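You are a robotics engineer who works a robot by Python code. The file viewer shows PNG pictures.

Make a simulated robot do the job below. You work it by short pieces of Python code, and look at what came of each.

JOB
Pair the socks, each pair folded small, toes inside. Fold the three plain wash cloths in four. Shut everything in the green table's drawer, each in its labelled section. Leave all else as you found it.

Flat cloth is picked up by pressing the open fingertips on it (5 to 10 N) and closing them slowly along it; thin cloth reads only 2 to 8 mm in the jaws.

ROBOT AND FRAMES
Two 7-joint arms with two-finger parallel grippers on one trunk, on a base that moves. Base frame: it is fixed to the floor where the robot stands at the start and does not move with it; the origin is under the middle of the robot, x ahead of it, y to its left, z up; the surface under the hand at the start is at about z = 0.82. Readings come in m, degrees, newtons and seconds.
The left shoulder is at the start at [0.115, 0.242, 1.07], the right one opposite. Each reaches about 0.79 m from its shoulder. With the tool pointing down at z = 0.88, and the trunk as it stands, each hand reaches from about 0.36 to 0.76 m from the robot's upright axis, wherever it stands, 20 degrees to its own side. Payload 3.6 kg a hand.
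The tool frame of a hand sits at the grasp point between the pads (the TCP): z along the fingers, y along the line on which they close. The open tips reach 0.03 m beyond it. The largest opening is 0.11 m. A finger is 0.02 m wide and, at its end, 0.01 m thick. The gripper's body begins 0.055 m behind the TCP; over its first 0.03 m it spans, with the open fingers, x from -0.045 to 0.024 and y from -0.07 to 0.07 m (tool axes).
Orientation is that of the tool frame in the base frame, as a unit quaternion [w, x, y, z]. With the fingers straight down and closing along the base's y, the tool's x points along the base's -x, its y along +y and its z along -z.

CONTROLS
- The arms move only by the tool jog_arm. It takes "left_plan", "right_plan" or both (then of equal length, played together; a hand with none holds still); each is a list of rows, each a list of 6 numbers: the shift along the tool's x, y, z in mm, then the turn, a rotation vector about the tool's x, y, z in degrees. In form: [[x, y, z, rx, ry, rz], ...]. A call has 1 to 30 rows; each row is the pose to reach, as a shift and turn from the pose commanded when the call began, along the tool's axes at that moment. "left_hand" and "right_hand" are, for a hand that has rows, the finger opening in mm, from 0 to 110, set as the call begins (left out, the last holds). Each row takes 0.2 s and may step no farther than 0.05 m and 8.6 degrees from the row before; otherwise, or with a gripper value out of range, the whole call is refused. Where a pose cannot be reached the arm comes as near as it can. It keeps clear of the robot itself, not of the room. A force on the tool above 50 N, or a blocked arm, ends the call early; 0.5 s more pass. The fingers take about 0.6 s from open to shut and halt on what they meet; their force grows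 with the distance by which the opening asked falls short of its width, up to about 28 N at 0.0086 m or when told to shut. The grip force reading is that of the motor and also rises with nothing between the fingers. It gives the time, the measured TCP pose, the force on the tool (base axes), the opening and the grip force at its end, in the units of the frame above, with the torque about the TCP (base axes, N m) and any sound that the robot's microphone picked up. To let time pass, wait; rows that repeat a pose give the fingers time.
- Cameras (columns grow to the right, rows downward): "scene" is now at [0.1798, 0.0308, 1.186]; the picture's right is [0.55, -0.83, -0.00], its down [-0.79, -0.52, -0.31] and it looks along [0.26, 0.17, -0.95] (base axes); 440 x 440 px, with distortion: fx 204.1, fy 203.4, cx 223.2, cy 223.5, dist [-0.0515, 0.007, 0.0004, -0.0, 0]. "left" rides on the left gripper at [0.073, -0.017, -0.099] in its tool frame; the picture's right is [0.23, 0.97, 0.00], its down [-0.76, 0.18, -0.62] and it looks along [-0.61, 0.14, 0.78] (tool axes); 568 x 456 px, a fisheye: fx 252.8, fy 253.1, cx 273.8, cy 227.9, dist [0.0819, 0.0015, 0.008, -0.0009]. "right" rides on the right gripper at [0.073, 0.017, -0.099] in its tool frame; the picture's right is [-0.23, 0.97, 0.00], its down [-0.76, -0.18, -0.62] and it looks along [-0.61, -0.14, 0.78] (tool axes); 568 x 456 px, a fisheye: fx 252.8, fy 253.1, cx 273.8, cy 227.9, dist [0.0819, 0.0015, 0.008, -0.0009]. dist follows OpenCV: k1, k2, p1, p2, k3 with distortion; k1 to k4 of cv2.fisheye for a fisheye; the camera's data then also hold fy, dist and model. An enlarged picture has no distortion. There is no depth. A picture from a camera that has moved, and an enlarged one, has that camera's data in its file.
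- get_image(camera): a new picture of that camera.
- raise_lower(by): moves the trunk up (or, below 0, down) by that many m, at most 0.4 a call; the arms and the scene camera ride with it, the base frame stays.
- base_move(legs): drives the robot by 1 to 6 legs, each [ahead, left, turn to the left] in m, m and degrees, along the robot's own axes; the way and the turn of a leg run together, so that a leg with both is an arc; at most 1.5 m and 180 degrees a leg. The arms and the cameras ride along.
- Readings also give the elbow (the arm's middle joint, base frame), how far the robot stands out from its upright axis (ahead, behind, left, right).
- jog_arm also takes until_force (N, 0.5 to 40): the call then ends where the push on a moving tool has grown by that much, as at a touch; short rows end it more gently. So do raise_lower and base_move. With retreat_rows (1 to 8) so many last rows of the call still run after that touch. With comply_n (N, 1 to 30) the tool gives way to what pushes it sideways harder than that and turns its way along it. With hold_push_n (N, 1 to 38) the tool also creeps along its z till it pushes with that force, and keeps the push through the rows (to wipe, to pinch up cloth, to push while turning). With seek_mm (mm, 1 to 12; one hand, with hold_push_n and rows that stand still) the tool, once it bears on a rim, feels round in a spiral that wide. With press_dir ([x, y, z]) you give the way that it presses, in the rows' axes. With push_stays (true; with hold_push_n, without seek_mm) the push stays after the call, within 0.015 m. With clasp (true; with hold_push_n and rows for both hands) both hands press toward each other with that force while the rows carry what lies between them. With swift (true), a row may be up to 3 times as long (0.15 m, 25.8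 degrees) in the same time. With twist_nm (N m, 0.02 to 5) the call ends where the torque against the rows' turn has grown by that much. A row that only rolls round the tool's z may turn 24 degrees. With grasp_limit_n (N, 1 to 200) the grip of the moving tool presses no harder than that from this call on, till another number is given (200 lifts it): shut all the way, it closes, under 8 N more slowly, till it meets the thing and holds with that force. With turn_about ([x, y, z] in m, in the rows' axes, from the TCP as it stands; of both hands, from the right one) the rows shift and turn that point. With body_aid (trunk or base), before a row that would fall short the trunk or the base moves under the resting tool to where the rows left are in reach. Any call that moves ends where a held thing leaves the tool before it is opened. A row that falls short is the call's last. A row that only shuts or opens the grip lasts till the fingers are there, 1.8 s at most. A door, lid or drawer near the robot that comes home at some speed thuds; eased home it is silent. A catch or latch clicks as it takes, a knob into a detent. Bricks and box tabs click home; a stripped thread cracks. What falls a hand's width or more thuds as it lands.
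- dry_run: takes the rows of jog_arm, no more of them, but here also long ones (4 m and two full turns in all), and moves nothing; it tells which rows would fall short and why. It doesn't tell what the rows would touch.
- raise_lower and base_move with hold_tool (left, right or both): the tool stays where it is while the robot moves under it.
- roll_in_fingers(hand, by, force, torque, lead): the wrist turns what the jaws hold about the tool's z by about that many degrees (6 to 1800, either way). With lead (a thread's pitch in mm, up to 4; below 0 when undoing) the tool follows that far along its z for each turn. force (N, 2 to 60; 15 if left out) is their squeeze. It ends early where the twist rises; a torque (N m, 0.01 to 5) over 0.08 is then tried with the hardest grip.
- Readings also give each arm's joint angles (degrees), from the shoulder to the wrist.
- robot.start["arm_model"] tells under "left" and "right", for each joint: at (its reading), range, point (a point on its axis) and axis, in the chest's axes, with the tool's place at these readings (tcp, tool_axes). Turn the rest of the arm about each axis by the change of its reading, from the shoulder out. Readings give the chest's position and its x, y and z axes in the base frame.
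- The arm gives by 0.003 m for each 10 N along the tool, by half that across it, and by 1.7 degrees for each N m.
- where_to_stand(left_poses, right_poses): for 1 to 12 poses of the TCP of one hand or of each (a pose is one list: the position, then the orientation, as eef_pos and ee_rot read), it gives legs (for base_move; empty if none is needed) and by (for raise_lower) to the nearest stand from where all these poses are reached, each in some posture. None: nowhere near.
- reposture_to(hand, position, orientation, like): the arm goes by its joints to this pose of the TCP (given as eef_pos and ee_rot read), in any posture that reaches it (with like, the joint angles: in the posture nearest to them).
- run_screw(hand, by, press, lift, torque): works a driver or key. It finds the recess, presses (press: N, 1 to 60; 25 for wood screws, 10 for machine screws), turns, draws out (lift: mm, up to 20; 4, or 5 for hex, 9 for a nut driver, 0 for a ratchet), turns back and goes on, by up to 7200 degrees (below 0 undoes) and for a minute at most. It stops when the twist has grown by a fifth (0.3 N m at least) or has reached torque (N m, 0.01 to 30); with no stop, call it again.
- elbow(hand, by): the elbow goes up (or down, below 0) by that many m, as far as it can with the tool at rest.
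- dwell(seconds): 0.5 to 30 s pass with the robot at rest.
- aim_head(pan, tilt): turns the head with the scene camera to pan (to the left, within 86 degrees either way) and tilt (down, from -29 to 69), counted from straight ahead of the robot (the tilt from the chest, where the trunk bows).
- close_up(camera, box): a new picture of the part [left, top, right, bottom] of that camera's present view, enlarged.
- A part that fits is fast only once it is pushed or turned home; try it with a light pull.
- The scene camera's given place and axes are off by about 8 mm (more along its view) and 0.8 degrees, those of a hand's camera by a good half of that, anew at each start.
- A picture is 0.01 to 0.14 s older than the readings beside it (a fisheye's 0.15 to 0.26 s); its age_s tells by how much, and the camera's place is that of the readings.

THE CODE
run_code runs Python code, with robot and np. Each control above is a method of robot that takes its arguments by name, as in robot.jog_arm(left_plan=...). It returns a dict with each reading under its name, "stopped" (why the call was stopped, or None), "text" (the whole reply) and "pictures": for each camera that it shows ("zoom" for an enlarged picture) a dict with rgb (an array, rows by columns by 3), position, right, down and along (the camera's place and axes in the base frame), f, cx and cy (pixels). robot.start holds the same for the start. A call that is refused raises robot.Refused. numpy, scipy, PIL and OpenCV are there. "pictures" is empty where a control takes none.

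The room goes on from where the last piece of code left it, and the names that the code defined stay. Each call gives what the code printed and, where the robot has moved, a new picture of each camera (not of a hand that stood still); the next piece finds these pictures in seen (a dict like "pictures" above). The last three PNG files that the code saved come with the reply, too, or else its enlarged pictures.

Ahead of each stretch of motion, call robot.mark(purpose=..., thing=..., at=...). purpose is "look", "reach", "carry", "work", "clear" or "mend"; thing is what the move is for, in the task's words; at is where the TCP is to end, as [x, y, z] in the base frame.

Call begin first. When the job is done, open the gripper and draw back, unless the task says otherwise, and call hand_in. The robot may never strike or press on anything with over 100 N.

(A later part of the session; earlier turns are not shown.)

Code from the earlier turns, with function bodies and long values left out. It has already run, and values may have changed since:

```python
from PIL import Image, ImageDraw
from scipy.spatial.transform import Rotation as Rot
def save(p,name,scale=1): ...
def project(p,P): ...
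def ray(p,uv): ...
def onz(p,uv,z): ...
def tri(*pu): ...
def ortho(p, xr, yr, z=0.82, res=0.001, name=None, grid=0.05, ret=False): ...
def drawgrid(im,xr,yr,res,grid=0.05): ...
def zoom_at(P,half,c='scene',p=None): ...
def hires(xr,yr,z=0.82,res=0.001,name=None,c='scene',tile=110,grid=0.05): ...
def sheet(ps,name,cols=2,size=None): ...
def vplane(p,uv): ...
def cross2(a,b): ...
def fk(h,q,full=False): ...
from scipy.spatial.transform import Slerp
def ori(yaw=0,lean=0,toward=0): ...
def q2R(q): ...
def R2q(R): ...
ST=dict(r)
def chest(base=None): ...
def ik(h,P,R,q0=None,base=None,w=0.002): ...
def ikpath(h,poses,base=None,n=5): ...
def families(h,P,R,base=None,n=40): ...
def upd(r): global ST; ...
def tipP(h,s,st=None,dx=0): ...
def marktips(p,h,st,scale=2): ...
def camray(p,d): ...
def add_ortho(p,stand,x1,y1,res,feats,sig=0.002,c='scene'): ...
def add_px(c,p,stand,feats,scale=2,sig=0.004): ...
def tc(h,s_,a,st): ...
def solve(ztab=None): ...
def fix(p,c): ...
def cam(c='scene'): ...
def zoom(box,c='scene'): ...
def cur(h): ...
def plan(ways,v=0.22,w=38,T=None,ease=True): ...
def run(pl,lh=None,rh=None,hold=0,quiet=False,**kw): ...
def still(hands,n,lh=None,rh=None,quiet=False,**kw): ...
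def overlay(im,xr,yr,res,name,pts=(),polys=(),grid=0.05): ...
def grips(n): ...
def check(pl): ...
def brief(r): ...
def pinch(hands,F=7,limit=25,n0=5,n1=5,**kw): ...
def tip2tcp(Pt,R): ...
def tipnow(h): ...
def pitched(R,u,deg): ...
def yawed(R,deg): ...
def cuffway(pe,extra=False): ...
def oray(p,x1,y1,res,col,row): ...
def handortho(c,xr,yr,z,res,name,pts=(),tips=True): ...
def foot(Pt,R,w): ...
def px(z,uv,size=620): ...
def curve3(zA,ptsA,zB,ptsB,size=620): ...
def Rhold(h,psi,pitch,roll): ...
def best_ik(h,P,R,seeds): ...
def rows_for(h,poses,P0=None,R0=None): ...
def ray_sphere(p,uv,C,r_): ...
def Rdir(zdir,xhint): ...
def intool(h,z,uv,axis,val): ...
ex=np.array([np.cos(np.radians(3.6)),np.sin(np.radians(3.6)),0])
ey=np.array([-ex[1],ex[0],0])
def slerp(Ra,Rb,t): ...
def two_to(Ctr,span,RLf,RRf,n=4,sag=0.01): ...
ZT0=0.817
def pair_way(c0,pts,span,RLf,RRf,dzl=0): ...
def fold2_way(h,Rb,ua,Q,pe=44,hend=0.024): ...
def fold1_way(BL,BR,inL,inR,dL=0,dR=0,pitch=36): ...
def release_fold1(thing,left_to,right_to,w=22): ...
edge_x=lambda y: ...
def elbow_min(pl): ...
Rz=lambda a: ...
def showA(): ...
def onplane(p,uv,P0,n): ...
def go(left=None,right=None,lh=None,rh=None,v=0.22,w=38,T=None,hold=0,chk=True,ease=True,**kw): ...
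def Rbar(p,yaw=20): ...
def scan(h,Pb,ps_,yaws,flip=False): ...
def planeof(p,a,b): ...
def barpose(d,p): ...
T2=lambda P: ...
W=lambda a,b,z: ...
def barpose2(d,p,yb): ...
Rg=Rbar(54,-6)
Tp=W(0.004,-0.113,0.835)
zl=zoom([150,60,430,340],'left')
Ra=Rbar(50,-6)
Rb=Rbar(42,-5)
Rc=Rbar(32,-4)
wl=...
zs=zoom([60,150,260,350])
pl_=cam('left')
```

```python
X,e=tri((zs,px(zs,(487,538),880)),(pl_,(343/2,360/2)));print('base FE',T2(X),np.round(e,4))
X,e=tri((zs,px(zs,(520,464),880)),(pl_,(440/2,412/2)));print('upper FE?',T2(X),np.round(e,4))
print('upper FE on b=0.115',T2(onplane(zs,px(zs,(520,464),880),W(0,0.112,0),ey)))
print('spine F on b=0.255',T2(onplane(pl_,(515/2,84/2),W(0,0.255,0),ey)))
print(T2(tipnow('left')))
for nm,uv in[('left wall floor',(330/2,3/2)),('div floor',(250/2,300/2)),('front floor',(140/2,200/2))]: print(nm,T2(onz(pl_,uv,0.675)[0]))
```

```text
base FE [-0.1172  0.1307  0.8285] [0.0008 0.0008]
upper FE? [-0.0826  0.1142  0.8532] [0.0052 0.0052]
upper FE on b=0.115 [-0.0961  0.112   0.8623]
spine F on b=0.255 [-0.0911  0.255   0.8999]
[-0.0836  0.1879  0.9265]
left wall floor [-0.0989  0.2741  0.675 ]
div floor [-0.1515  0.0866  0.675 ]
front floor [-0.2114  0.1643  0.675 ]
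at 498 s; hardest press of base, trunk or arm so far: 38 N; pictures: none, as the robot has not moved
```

```python
def tp(a,b,z,p,yb=0):
    R=Rbar(p,yb);return (tip2tcp(W(a,b,z),R),R)
def bodypts(P,R):
    pts=[]
    for zz,hy in[(-0.055,0.07),(-0.085,0.085),(-0.14,0.085)]:
        for xx in(-0.045,0.024):
            for yy in np.linspace(-hy,hy,9): pts.append(P+R@np.array([xx,yy,zz]))
    for dx in(-0.022,0.022):
        for dz in(-0.03,0.022): pts.append(P+R@np.array([0.073+dx,0,-0.099+dz]))
    return np.array([T2(p) for p in pts])
def clear_drawer(P,R,d=0.281):
    B=bodypts(P,R);m=9
    for a,b,z in B:
        if a>-0.006: m=min(m,z-ZT0 if z>0.80 else -1)
        if 0.073-d-0.034<a<0.073-d+0.003: m=min(m,z-0.79)
        if a<0 and a>0.073-d:
            if b>0.285 and b<0.31 or b<-0.313 and b>-0.335: m=min(m,z-0.778)
            if abs(b-0.087)<0.008 or abs(b+0.116)<0.008: m=min(m,z-0.766)
    return round(m,3),round(float(B[:,2].min()),3)
wl=[tp(-0.098,0.187,0.865,37,-4),tp(-0.08,0.187,0.818,43,-4),tp(-0.045,0.187,0.792,47,-4)]
lay=[tp(-0.07,0.187,0.772,42,-4),tp(-0.10,0.188,0.755,30,-4),tp(-0.13,0.189,0.728,14,-4),tp(-0.148,0.189,0.712,3,-4)]
ikpath('left',wl+lay);print([clear_drawer(*x) for x in wl+lay])
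print(robot.dry_run(left_plan=rows_for('left',wl+lay))['text'][:300])
```

```text
left [0.143 0.362 0.889] err 0.000 0.0 q [ 120.   50. -113.  141.   74.  -88.   35.] elbow [-0.02  0.64  1.11]
left [0.158 0.363 0.84 ] err 0.000 0.0 q [ 109.   49. -117.  138.   55.  -88.   40.] elbow [-0.01  0.64  1.07]
left [0.192 0.365 0.812] err 0.000 0.0 q [ 105.   47. -118.  130.   44.  -83.   39.] elbow [-0.    0.63  1.05]
left [0.168 0.364 0.794] err 0.000 0.0 q [ 104.   47. -119.  132.   47.  -84.   39.] elbow [-0.    0.63  1.05]
left [0.144 0.363 0.781] err 0.000 0.0 q [ 106.   47. -119.  131.   60.  -79.   33.] elbow [-0.    0.63  1.06]
left [0.121 0.363 0.757] err 0.000 0.0 q [ 107.   45. -120.  125.   78.  -72.   21.] elbow [0.   0.62 1.07]
left [0.109 0.362 0.742] err 0.000 0.0 q [ 107.   43. -120.  120.   92.  -70.   11.] elbow [0.01 0.62 1.06]
[(np.float64(0.103), 0.889), (np.float64(0.053), 0.831), (np.float64(0.054), 0.797), (np.float64(0.009), 0.787), (np.float64(0.02), 0.792), (np.float64(0.002), 0.792), (np.float64(0.001), 0.791)]
every row is in reach
at 498 s; hardest press of base, trunk or arm so far: 38 N; pictures: scene
```

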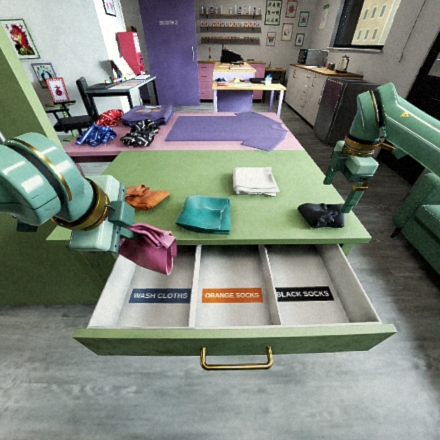

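```python
print(cur('left'),cur('right'))
print({k:(v if not isinstance(v,dict) else '...') for k,v in ST.items() if k not in('text','pictures')})
```

```text
(array([0.1592, 0.364 , 0.952 ]), array([[-0.0204,  0.8495,  0.5272],
       [ 0.9981,  0.0476, -0.0379],
       [-0.0573,  0.5255, -0.8489]])) (array([ 0.3597, -0.11  ,  0.9349]), array([[ 0.0677, -0.9954,  0.0679],
       [-0.9977, -0.0679, -0.0005],
       [ 0.0051, -0.0677, -0.9977]]))
{'stopped': None, 'time_s': 497.2, 'left_eef_pos': [0.1592, 0.364, 0.952], 'left_ee_rot': [0.211, 0.667, 0.692, 0.176], 'left_force': [0.1, -0.3, -0.4], 'left_torque': [0.04, -0.12, 0.01], 'left_width': 0.0115, 'left_grip_force': 20.4, 'left_joint angles': [130.1, 50.5, -107.9, 134.3, 95.7, -86.8, 22.4], 'left_elbow': [-0.0322, 0.6429, 1.1551], 'right_eef_pos': [0.3597, -0.11, 0.9349], 'right_ee_rot': [-0.023, 0.73, -0.682, 0.025], 'right_force': [0.3, 0.1, -0.5], 'right_torque': [-0.04, 0.05, 0.01], 'right_width': 0.11, 'right_grip_force': 0.2, 'right_joint angles': [102.9, 34.6, -73.2, 60.1, -143.8, 122.6, 70.5], 'right_elbow': [0.0808, -0.213, 1.068], 'trunk travel left (down, up)': [-0.189, 0.574], 'robot x, y, heading': [-0.3253, 0.164, 3.2], 'stands out': [0.74, 0.33, 0.54, 0.46], 'chest position': [-0.2298, 0.1678, 1.076], 'chest axes': [[0.9631, 0.0495, -0.2645], [-0.0513, 0.9987, 0.0001], [0.2642, 0.0134, 0.9644]], 'head pan, tilt': [0.1, 41.9], "left joints allow a turn about the tool's z of": [190.0, -150.0], "right joints allow a turn about the tool's z of": [110.0, -250.0], 'left_mean force': [0.13, -0.13, -0.21], 'right_mean force': [0.5, 0.25, -0.32], 'stopped in row 4 (right hand)': "the force on the tool changed by as much as was asked; the commanded pose now lies on the row's line, as far along as the tool got",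 'the left forearm leant on something, up to 33 N': '', 'hardest press of base, trunk or arm so far': '38 N', 'the left forearm leant on something, up to 38 N': ''}
at 498 s; hardest press of base, trunk or arm so far: 38 N; pictures: none, as the robot has not moved
```

```python
from PIL import Image
p=cam('scene');Image.fromarray(p['rgb']).resize((880,880),Image.LANCZOS).save('s.png')
z=zoom_at(W(-0.09,0.19,0.78),90);Image.fromarray(z['rgb']).save('z.png')
l=cam('left');Image.fromarray(l['rgb']).resize((1136,912),Image.LANCZOS).save('l.png')
```

```text
at 498 s; hardest press of base, trunk or arm so far: 38 N; pictures: s.png, z.png, l.png
```

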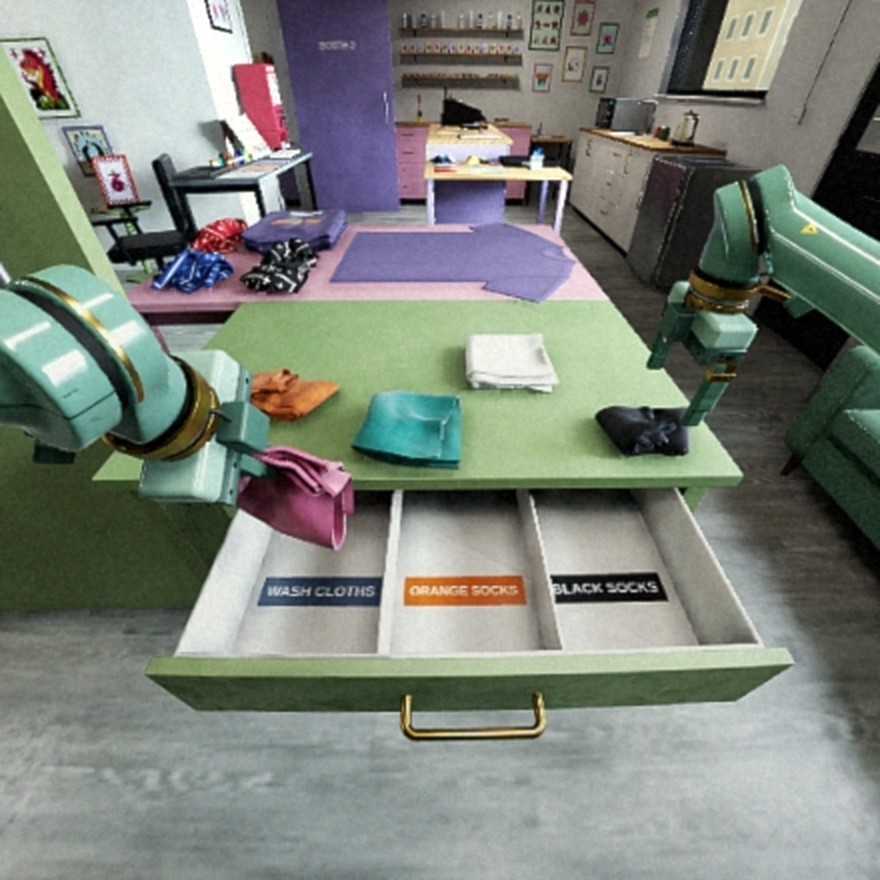

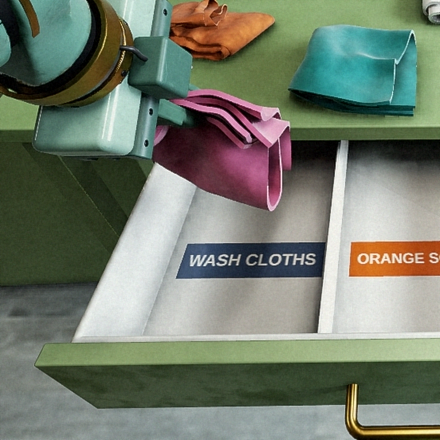

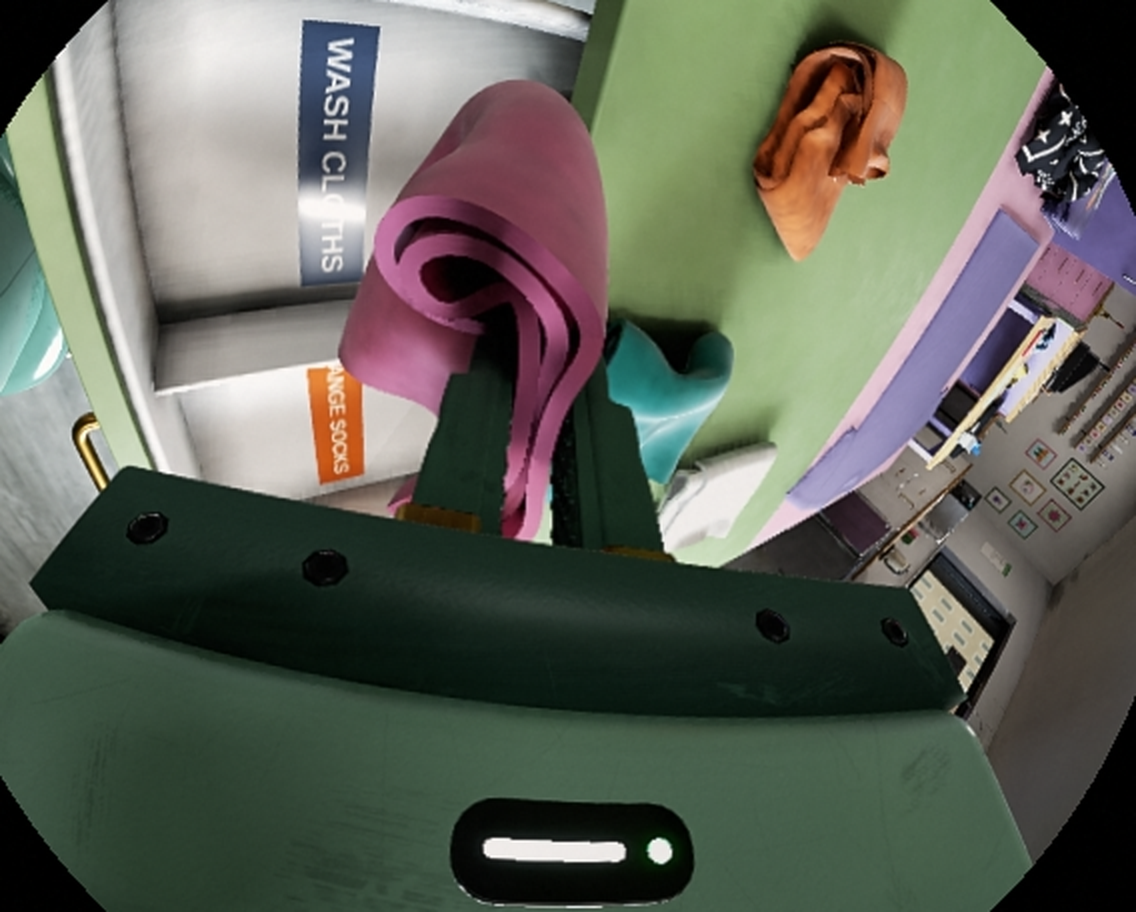

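```python
wl=[tp(-0.098,0.187,0.865,37,-4),tp(-0.08,0.187,0.818,43,-4),tp(-0.045,0.187,0.792,47,-4)]
lay=[tp(-0.07,0.187,0.776,41,-4),tp(-0.10,0.188,0.757,29,-4),tp(-0.125,0.189,0.733,12,-4),tp(-0.14,0.189,0.716,0,-4)]
def pathclear(ws,start=None):
    L=([start] if start else [])+ws;out=[]
    for (P0,R0),(P1,R1) in zip(L,L[1:]):
        m=9
        for t in np.linspace(0,1,8):
            R=Slerp([0,1],Rot.from_matrix([R0,R1]))(t).as_matrix();m=min(m,clear_drawer(P0+(P1-P0)*t,R)[0])
        out.append(m)
    return out
print(pathclear(wl+lay,cur('left')))
for a,z in[(-0.12,0.72),(-0.13,0.72),(-0.14,0.716),(-0.15,0.71),(-0.16,0.705)]:
    print(a,z,[(p,clear_drawer(*tp(a,0.189,z,p,-4))[0]) for p in(-10,-5,0,5,10,15,20)])
print(check(plan({'left':wl+lay})))
```

```text
[np.float64(0.103), np.float64(0.053), np.float64(0.041), np.float64(0.016), np.float64(0.016), np.float64(0.008), np.float64(0.009)]
-0.12 0.72 [(-10, np.float64(0.041)), (-5, np.float64(0.042)), (0, np.float64(0.042)), (5, np.float64(0.035)), (10, np.float64(0.027)), (15, np.float64(-0.008)), (20, np.float64(-0.016))]
-0.13 0.72 [(-10, np.float64(0.041)), (-5, np.float64(0.042)), (0, np.float64(0.042)), (5, np.float64(0.007)), (10, np.float64(-0.0)), (15, np.float64(-0.008)), (20, np.float64(-0.016))]
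-0.14 0.716 [(-10, np.float64(0.037)), (-5, np.float64(0.038)), (0, np.float64(0.009)), (5, np.float64(0.003)), (10, np.float64(-0.004)), (15, np.float64(-0.012)), (20, np.float64(-0.02))]
-0.15 0.71 [(-10, np.float64(0.031)), (-5, np.float64(0.009)), (0, np.float64(0.003)), (5, np.float64(-0.003)), (10, np.float64(-0.01)), (15, np.float64(-0.018)), (20, np.float64(-0.02))]
-0.16 0.705 [(-10, np.float64(0.009)), (-5, np.float64(0.002)), (0, np.float64(-0.002)), (5, np.float64(-0.008)), (10, np.float64(-0.012)), (15, np.float64(-0.018)), (20, np.float64(-0.025))]
True
at 498 s; hardest press of base, trunk or arm so far: 38 N; pictures: scene
```

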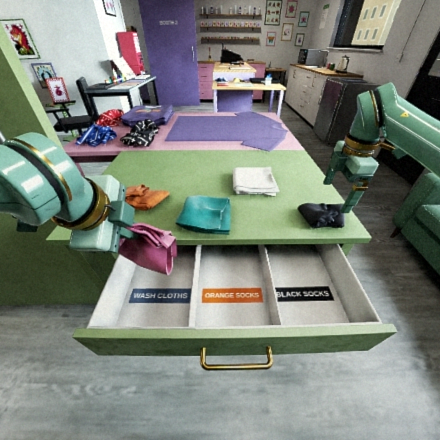

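```python
robot.mark(purpose='carry',thing='pink wash cloth',at=[float(x) for x in lay[-1][0]])
r=go(left=wl,v=0.12,w=25)
z=zoom_at(W(-0.07,0.19,0.72),70);Image.fromarray(z['rgb']).resize((880,880),Image.LANCZOS).save('z.png')
l=cam('left');Image.fromarray(l['rgb']).resize((1136,912),Image.LANCZOS).save('l.png')
```

```text
t=500.0 
 L P[0.1921, 0.3648, 0.8116] F[0.4, -0.2, -0.7] w0.0115 g21.4 q[105, 46, -118, 130, 44, -83, 39] el[-0.0, 0.63, 1.06]
 R P[0.3598, -0.1099, 0.9349] F[0.2, -0.2, -0.2] w0.1100 g0.1 q[103, 35, -73, 60, -144, 123, 70] el[0.08, -0.21, 1.07]
 hardest press of base, trunk or arm so far: 38 N
at 501 s; hardest press of base, trunk or arm so far: 38 N; pictures: scene, left, z.png, l.png
```

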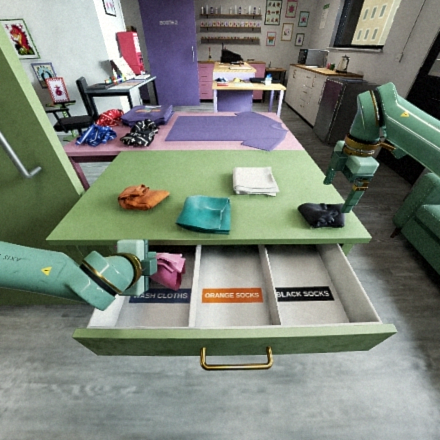

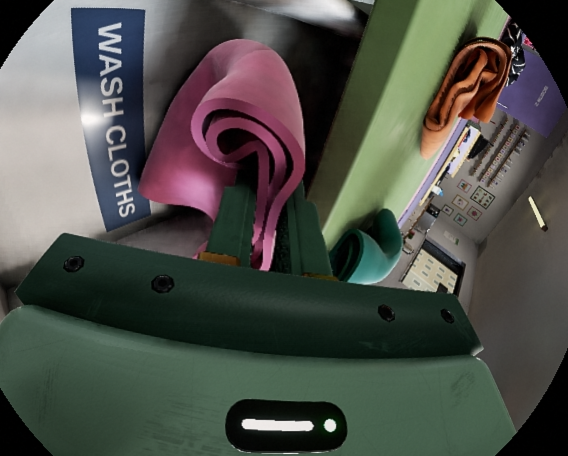

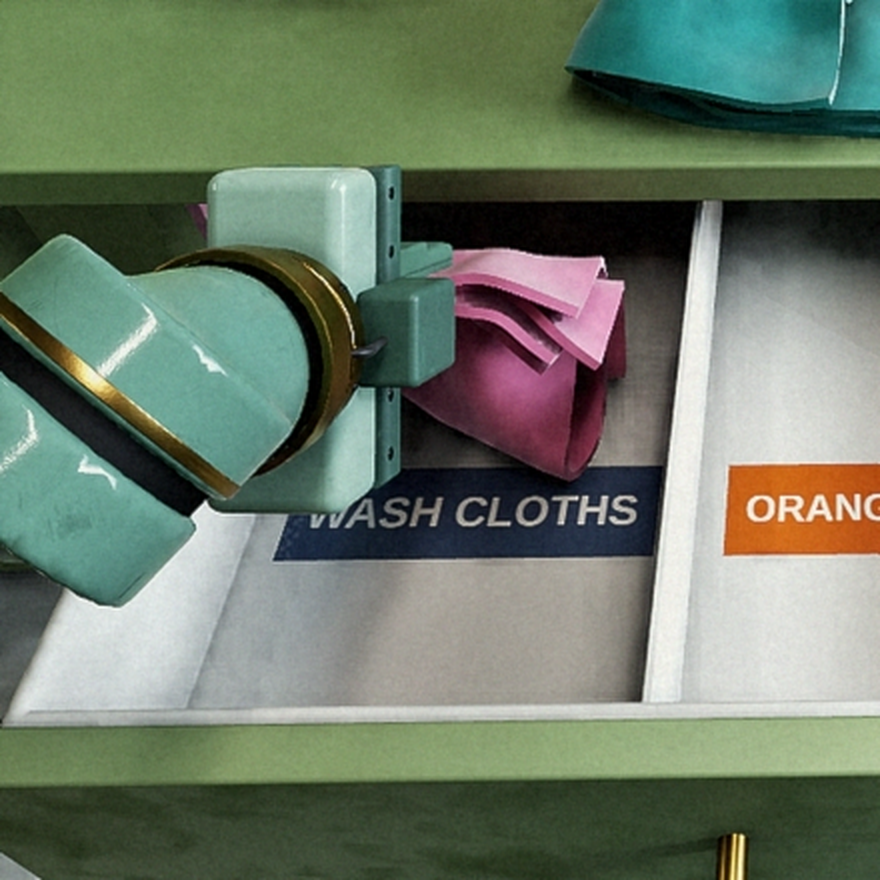

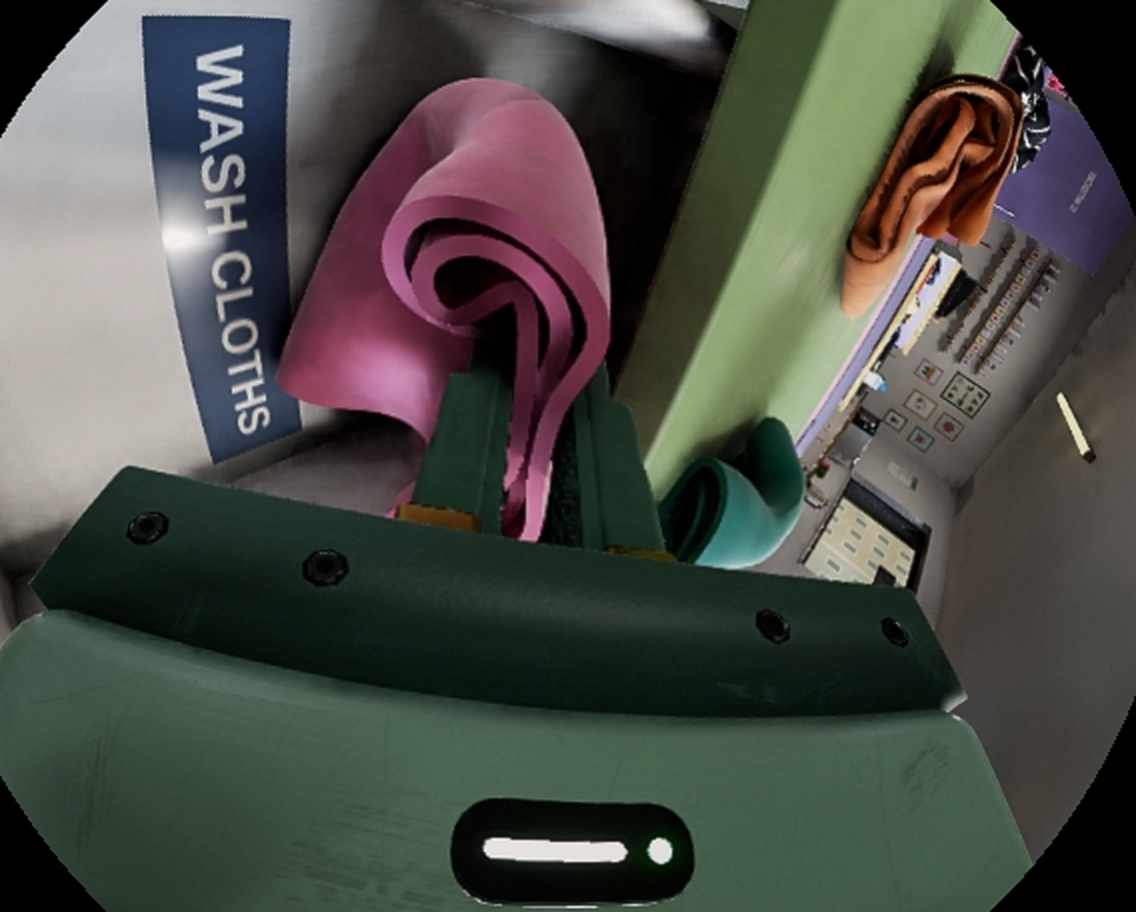

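```python
print(z['rgb'].shape)
P=tri([(z,px(z,(575,478),880)),(l,(140,192))]) if False else None
try:
    out=tri(z,px(z,(575,478),880),l,(140,192));print(out)
except Exception as e: print(e)
```

```text
(440, 440, 3)
too many values to unpack (expected 2)
at 501 s; hardest press of base, trunk or arm so far: 38 N; pictures: none, as the robot has not moved
```

```python
X,e=tri((z,px(z,(575,478),880)),(l,(140,192)));print(T2(X),e)
# label top right corner for floor reference
X,e=tri((z,px(z,(283,560),880)),(l,(71,8)));print(T2(X),e)
print(T2(tipnow('left')))
```

```text
[-0.0847  0.1355  0.6996] [0.0007845997771222401, 0.0007850814810464646]
[-0.1144  0.2626  0.6847] [0.0004869541259396888, 0.00048762377790551395]
[-0.0446  0.1867  0.7911]
at 501 s; hardest press of base, trunk or arm so far: 38 N; pictures: none, as the robot has not moved
```

```python
w2=[tp(-0.033,0.187,0.778,49,-4),tp(-0.02,0.187,0.763,50,-4)]
lay=[tp(-0.04,0.187,0.757,45,-4),tp(-0.075,0.188,0.755,34,-4),tp(-0.11,0.188,0.746,20,-4),tp(-0.138,0.189,0.728,5,-4)]
print(pathclear(w2+lay,cur('left')))
r=go(left=w2,v=0.06,w=20,quiet=True)
r=go(left=lay,v=0.09,w=25)
z=zoom_at(W(-0.07,0.19,0.70),70);Image.fromarray(z['rgb']).resize((880,880),Image.LANCZOS).save('z.png')
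l=cam('left');Image.fromarray(l['rgb']).resize((1136,912),Image.LANCZOS).save('l.png')
```

```text
[np.float64(0.034), np.float64(0.019), np.float64(0.017), np.float64(0.011), np.float64(0.011), np.float64(0.011)]
t=504.8 
 L P[0.1183, 0.363, 0.7582] F[0.3, -0.2, -0.1] w0.0115 g20.5 q[111, 43, -122, 120, 92, -69, 11] el[0.01, 0.62, 1.08]
 R P[0.3596, -0.11, 0.935] F[0.3, 0.0, -0.2] w0.1100 g0.1 q[103, 35, -73, 60, -144, 122, 70] el[0.08, -0.21, 1.07]
 hardest press of base, trunk or arm so far: 38 N
at 505 s; hardest press of base, trunk or arm so far: 38 N; pictures: scene, left, z.png, l.png
```

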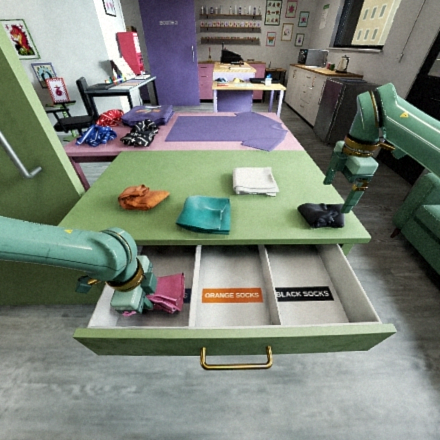

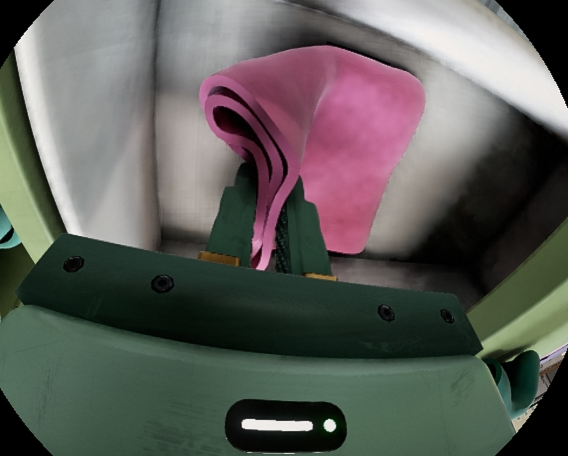

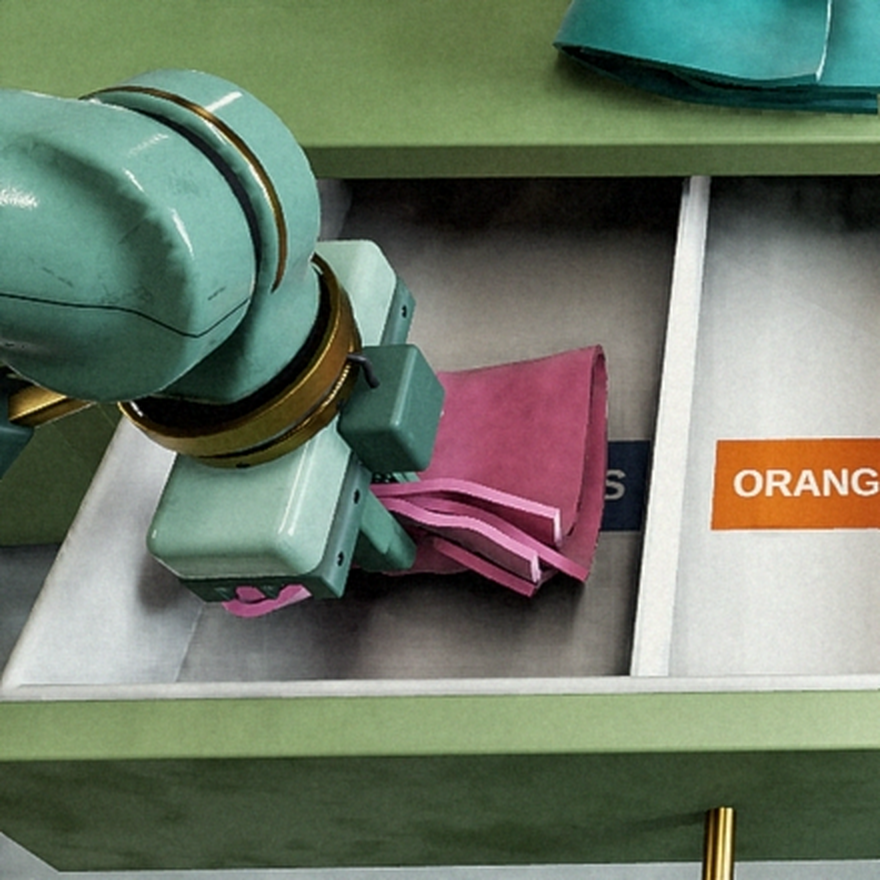

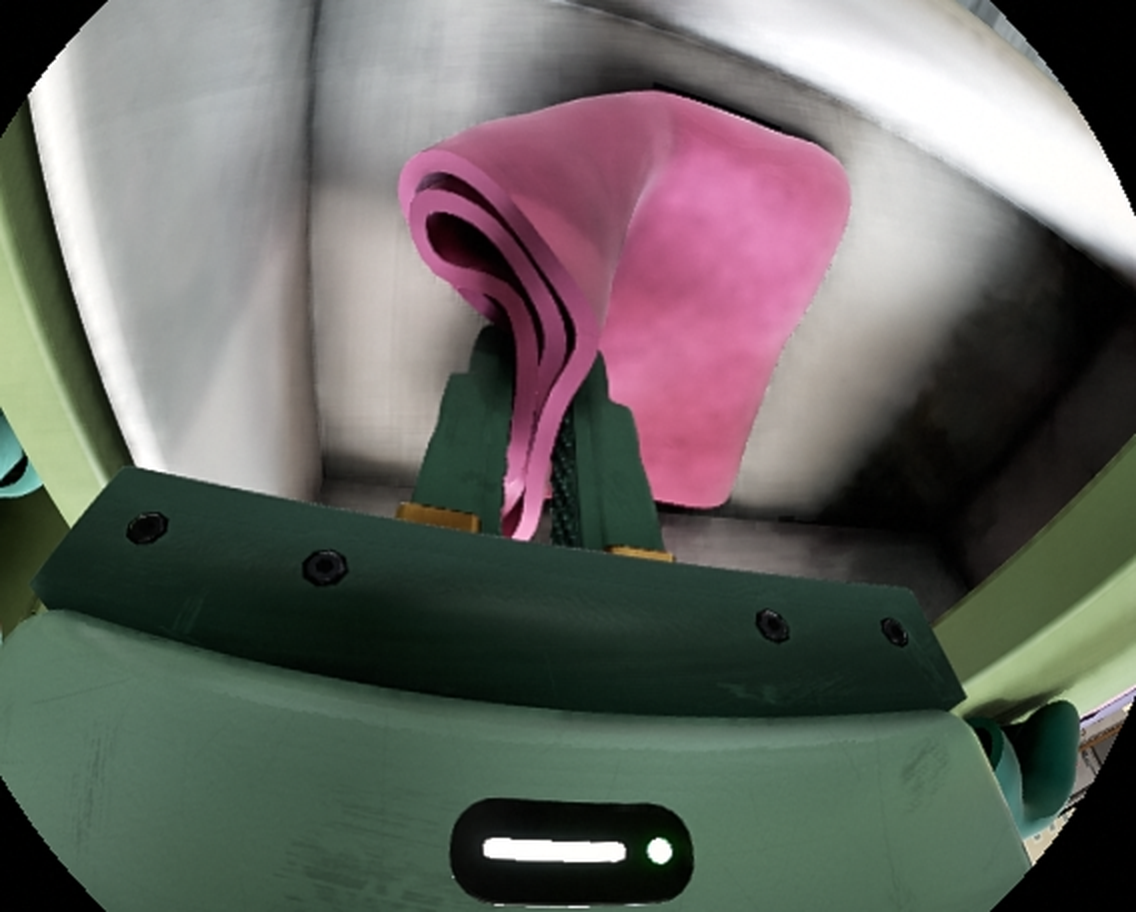

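```python
z=zoom_at(W(0.08,0.06,0.83),42);Image.fromarray(z['rgb']).resize((880,880),Image.LANCZOS).save('z.png')
zt=z
```

```text
at 505 s; hardest press of base, trunk or arm so far: 38 N; pictures: z.png
```

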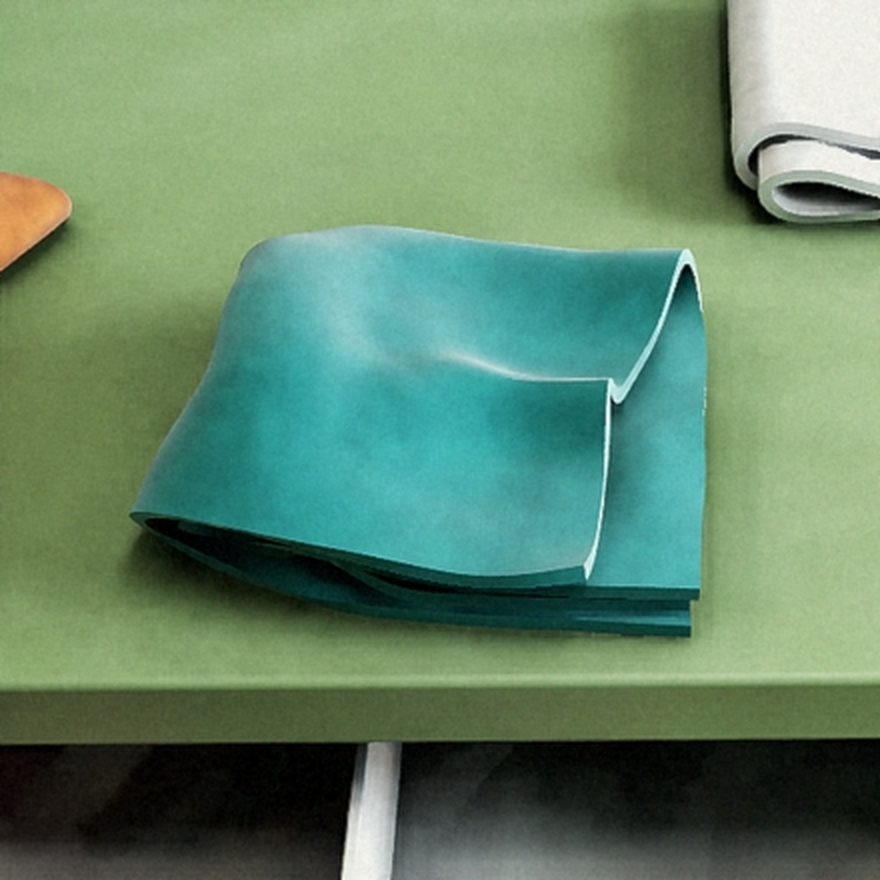

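```python
for n,uv,zz in[('NR bottom',(690,636),0.817),('mid bottom',(440,620),0.817),('left bottom',(260,585),0.817),('NL',(135,515),0.835),('top near mid',(440,570),0.837),('top NR',(588,567),0.837),('edge',(440,682),0.817),('edge2',(800,678),0.817),('FR',(690,252),0.85),('FL',(250,250),0.85),('wrinkle',(470,358),0.85)]:
    print(n,T2(onz(zt,px(zt,uv,880),zz)[0]))
def upose(a,b,z,p,yb,w):
    """pose such that the upper finger's inner tip edge is at (a,b,z), opening w"""
    R=Rbar(p,yb);return (tip2tcp(W(a,b,z)-R[:,1]*w/2,R),R)
def fingers(P,R,w):
    t=P+R[:,2]*0.03
    return [np.round(T2(t+R[:,1]*s),4) for s in(w/2+0.01,w/2,-w/2,-w/2-0.01)]
for p in(15,20,25,30):
    P,R=upose(0.05,0.05,0.836,p,-4,0.08);print(p,fingers(P,R,0.08))
```

```text
NR bottom [ 0.0163 -0.0087  0.817 ]
mid bottom [0.0227 0.0574 0.817 ]
left bottom [0.0363 0.1066 0.817 ]
NL [0.0448 0.1388 0.835 ]
top near mid [0.021  0.0562 0.837 ]
top NR [0.0218 0.018  0.837 ]
edge [0.0003 0.0562 0.817 ]
edge2 [ 0.001  -0.0365  0.817 ]
FR [ 0.143 -0.012  0.85 ]
FL [0.1447 0.1185 0.85  ]
wrinkle [0.0926 0.051  0.85  ]
15 [array([0.0597, 0.05  , 0.8386]), array([0.05 , 0.05 , 0.836]), array([-0.0273,  0.05  ,  0.8153]), array([-0.0369,  0.05  ,  0.8127])]
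20 [array([0.0594, 0.05  , 0.8394]), array([0.05 , 0.05 , 0.836]), array([-0.0252,  0.05  ,  0.8086]), array([-0.0346,  0.05  ,  0.8052])]
25 [array([0.0591, 0.05  , 0.8402]), array([0.05 , 0.05 , 0.836]), array([-0.0225,  0.05  ,  0.8022]), array([-0.0316,  0.05  ,  0.798 ])]
30 [array([0.0587, 0.05  , 0.841 ]), array([0.05 , 0.05 , 0.836]), array([-0.0193,  0.05  ,  0.796 ]), array([-0.0279,  0.05  ,  0.791 ])]
at 505 s; hardest press of base, trunk or arm so far: 38 N; pictures: none, as the robot has not moved
```

```python
fin=[tp(-0.124,0.189,0.714,6,-4)]
up=[tp(-0.13,0.189,0.74,6,-4),tp(-0.125,0.187,0.80,10,-4),tp(-0.07,0.15,0.875,18,-4)]
pre=upose(0.058,0.058,0.872,22,-4,0.08)
print(pathclear(fin+up+[pre],cur('left')))
r=go(left=fin,v=0.05,w=20,quiet=True)
robot.mark(purpose='clear',thing='pink wash cloth',at=[float(x) for x in up[1][0]])
still(['left'],1,lh=56,quiet=True)
r=go(left=up[:2],v=0.12,w=25)
z=zoom_at(W(-0.11,0.19,0.70),70);Image.fromarray(z['rgb']).resize((880,880),Image.LANCZOS).save('z.png')
l=cam('left');Image.fromarray(l['rgb']).resize((1136,912),Image.LANCZOS).save('l.png')
```

```text
[np.float64(0.004), np.float64(0.014), np.float64(0.025), np.float64(0.08), np.float64(0.124)]
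t=508.4 
 L P[0.1281, 0.3616, 0.8296] F[-0.1, 0.1, -0.9] w0.0559 g0.1 q[120, 46, -119, 126, 99, -75, 13] el[-0.0, 0.63, 1.12]
 R P[0.3596, -0.1099, 0.9349] F[0.2, 0.4, -0.2] w0.1100 g0.0 q[103, 35, -73, 60, -144, 122, 70] el[0.08, -0.21, 1.07]
 hardest press of base, trunk or arm so far: 38 N
at 508 s; hardest press of base, trunk or arm so far: 38 N; pictures: scene, left, z.png, l.png
```

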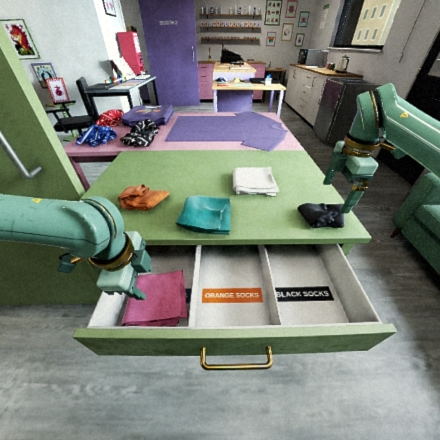

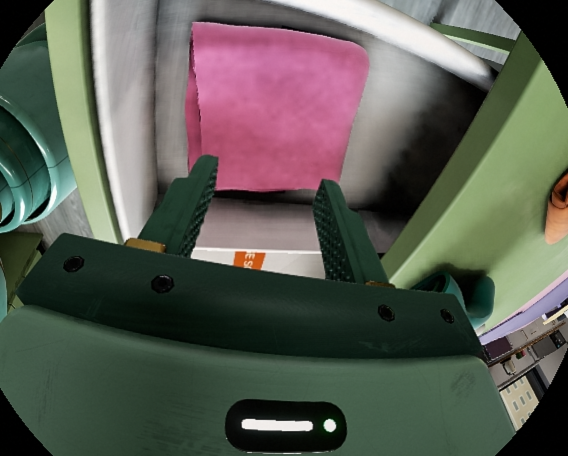

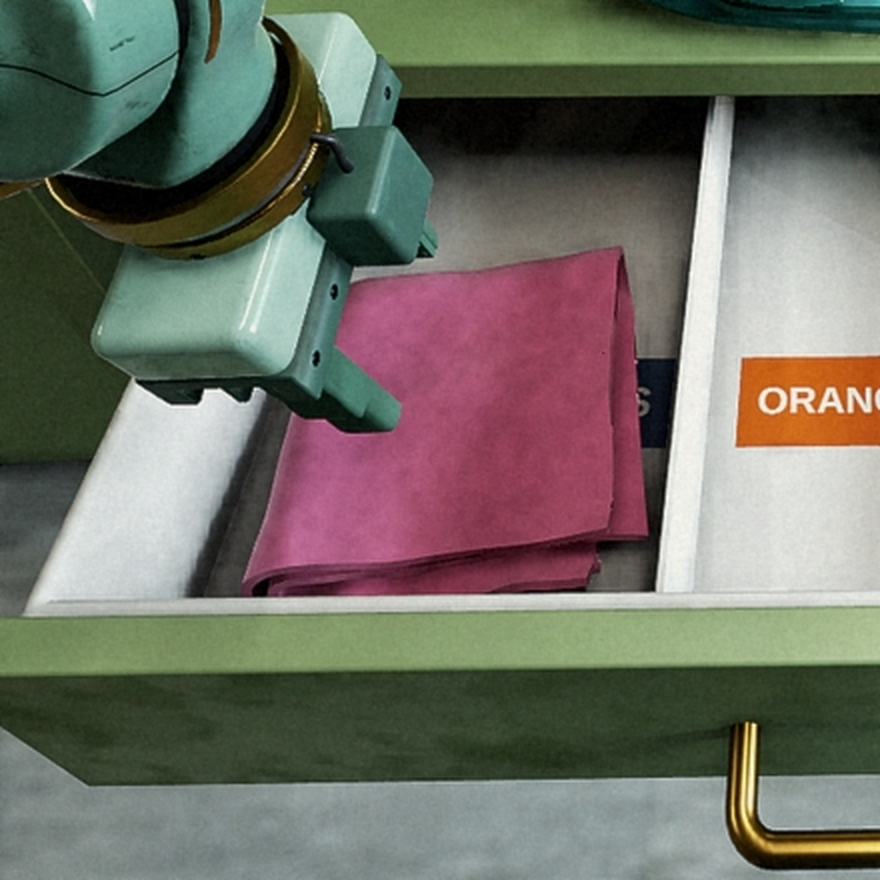

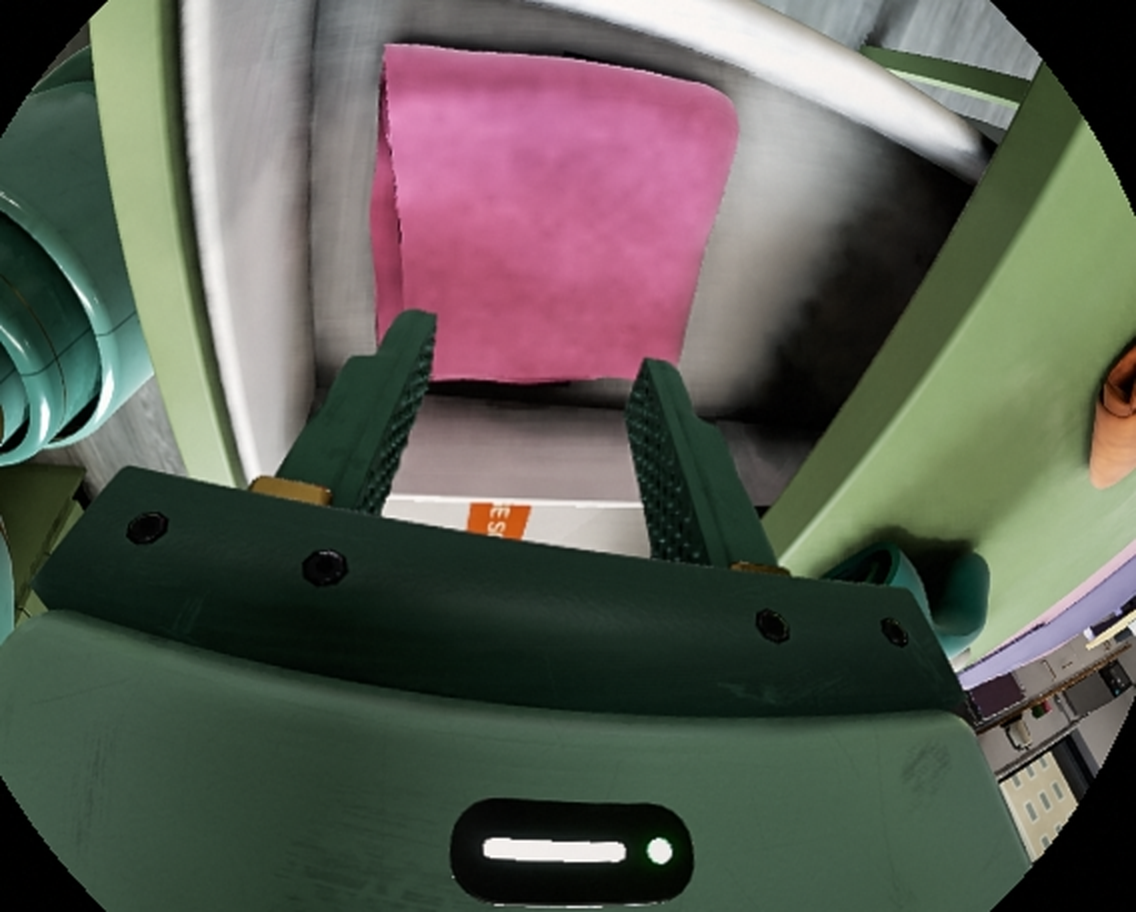

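```python
lp=l;zp=z
for n,a,b in[('NL',(386,45),(243,580)),('FR',(680,362),(621,247))]:
    X,e=tri((lp,np.array(a)/2),(zp,px(zp,b,880)));print(n,T2(X),e)
touch=upose(0.058,0.058,0.828,22,-4,0.08)
drag=upose(0.006,0.058,0.834,22,-4,0.08)
mid=upose(0.012,0.058,0.850,42,-4,0.08)
grip=tp(0.003,0.058,0.835,54,-4)
print(pathclear([up[2],pre,touch,drag,mid,grip],cur('left')), check(plan({'left':[up[2],pre,touch,drag,mid,grip]})))
robot.mark(purpose='reach',thing='teal wash cloth',at=[float(x) for x in touch[0]])
pre=upose(0.058,0.058,0.856,22,-4,0.08)
r=go(left=[tp(-0.07,0.14,0.868,16,-4),upose(0.05,0.07,0.885,21,-4,0.08),pre],lh=80,v=0.18,w=30)
z=zoom_at(W(0.05,0.06,0.83),55);Image.fromarray(z['rgb']).resize((880,880),Image.LANCZOS).save('z.png')
l=cam('left');Image.fromarray(l['rgb']).resize((1136,912),Image.LANCZOS).save('l.png')
```

```text
NL [-0.1805  0.2557  0.7121] [0.0014402401777454704, 0.0014402321657379696]
FR [-0.0157  0.1307  0.6961] [0.001240207249203004, 0.001239922300818948]
[np.float64(0.08), np.float64(0.124), np.float64(0.08), np.float64(0.08), np.float64(0.072), np.float64(0.061)] True
t=510.6 
 L P[0.2767, 0.2399, 0.8683] F[0.0, 0.0, -0.3] w0.0798 g0.1 q[118, 17, -112, 92, 101, -74, 9] el[0.07, 0.49, 1.13]
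 R P[0.3598, -0.11, 0.9349] F[0.3, 0.2, -0.5] w0.1100 g0.0 q[103, 35, -73, 60, -144, 122, 70] el[0.08, -0.21, 1.07]
 hardest press of base, trunk or arm so far: 38 N
at 511 s; hardest press of base, trunk or arm so far: 38 N; pictures: scene, left, z.png, l.png
```

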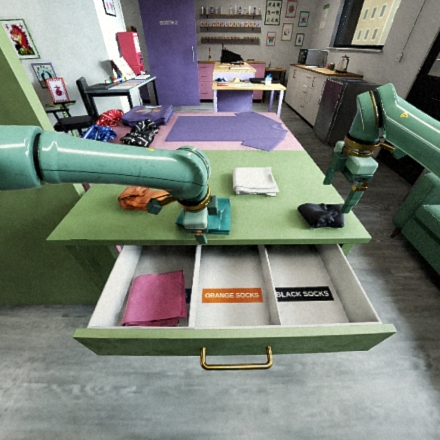

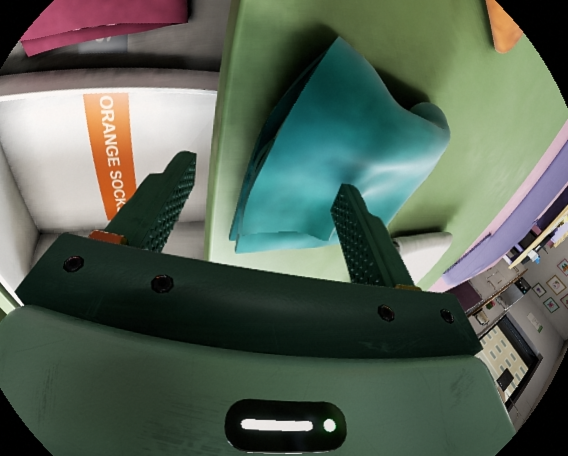

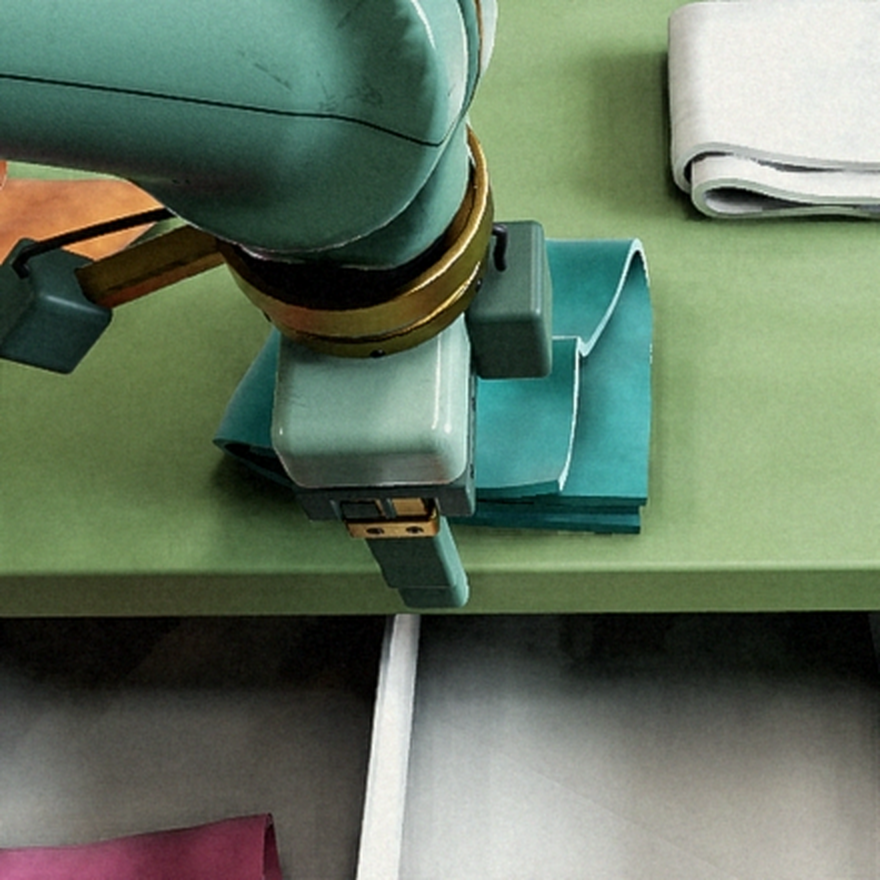

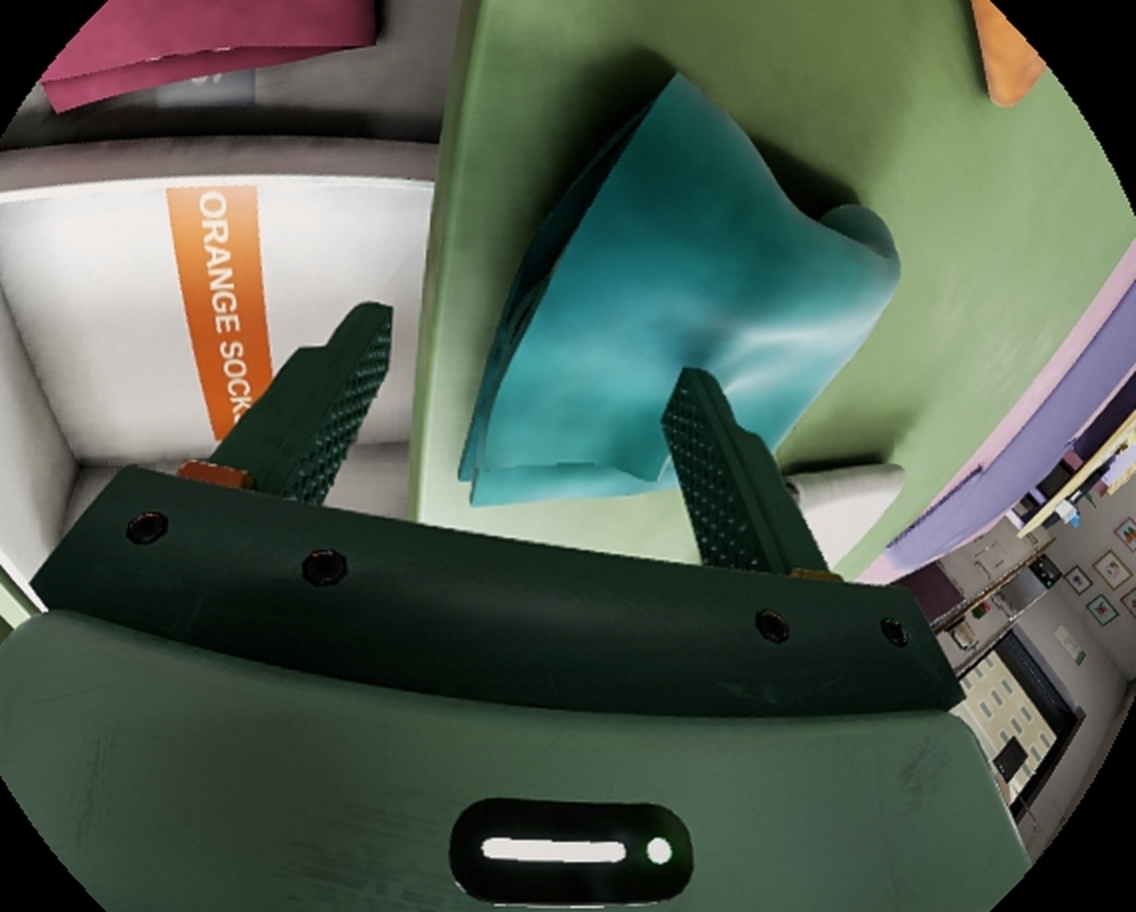

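```python
r=go(left=[touch],v=0.03,ease=False,until_force=2.5)
P,R=cur('left');print(fingers(P,R,0.08))
robot.mark(purpose='work',thing='teal wash cloth',at=[float(x) for x in P-ex*0.052])
r=go(left=[(P-ex*0.052,R)],v=0.06)
z=zoom_at(W(0.03,0.06,0.83),55);Image.fromarray(z['rgb']).resize((880,880),Image.LANCZOS).save('z.png')
l=cam('left');Image.fromarray(l['rgb']).resize((1136,912),Image.LANCZOS).save('l.png')
```

```text
t=512.5 
 L P[0.2757, 0.2417, 0.8461] F[-0.5, -0.5, 1.5] w0.0798 g0.0 q[115, 18, -112, 92, 96, -72, 10] el[0.07, 0.49, 1.11]
 R P[0.3595, -0.11, 0.9349] F[-0.1, 0.2, -0.5] w0.1100 g0.0 q[103, 35, -73, 60, -144, 122, 70] el[0.08, -0.21, 1.07]
 STOPPED: stopped in row 5 (left hand): the force on the tool changed by as much as was asked; the commanded pose now lies on the row's line, as far along as the tool got
 hardest press of base, trunk or arm so far: 38 N | stopped in row 5 (left hand): the force on the tool changed by as much as was asked; the commanded pose now lies on the row's line, as far along as the tool got
[array([0.067 , 0.0584, 0.8375]), array([0.0577, 0.0584, 0.8337]), array([-0.0163,  0.0583,  0.8032]), array([-0.0255,  0.0583,  0.7994])]
t=514.0 
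 L P[0.2237, 0.2393, 0.8465] F[0.9, -0.6, 1.9] w0.0800 g0.7 q[118, 20, -114, 105, 93, -74, 22] el[0.07, 0.51, 1.13]
 R P[0.3596, -0.11, 0.935] F[0.1, 0.2, -0.5] w0.1100 g0.1 q[103, 35, -73, 60, -144, 122, 70] el[0.08, -0.21, 1.07]
 hardest press of base, trunk or arm so far: 38 N
at 514 s; hardest press of base, trunk or arm so far: 38 N; pictures: scene, left, z.png, l.png
```

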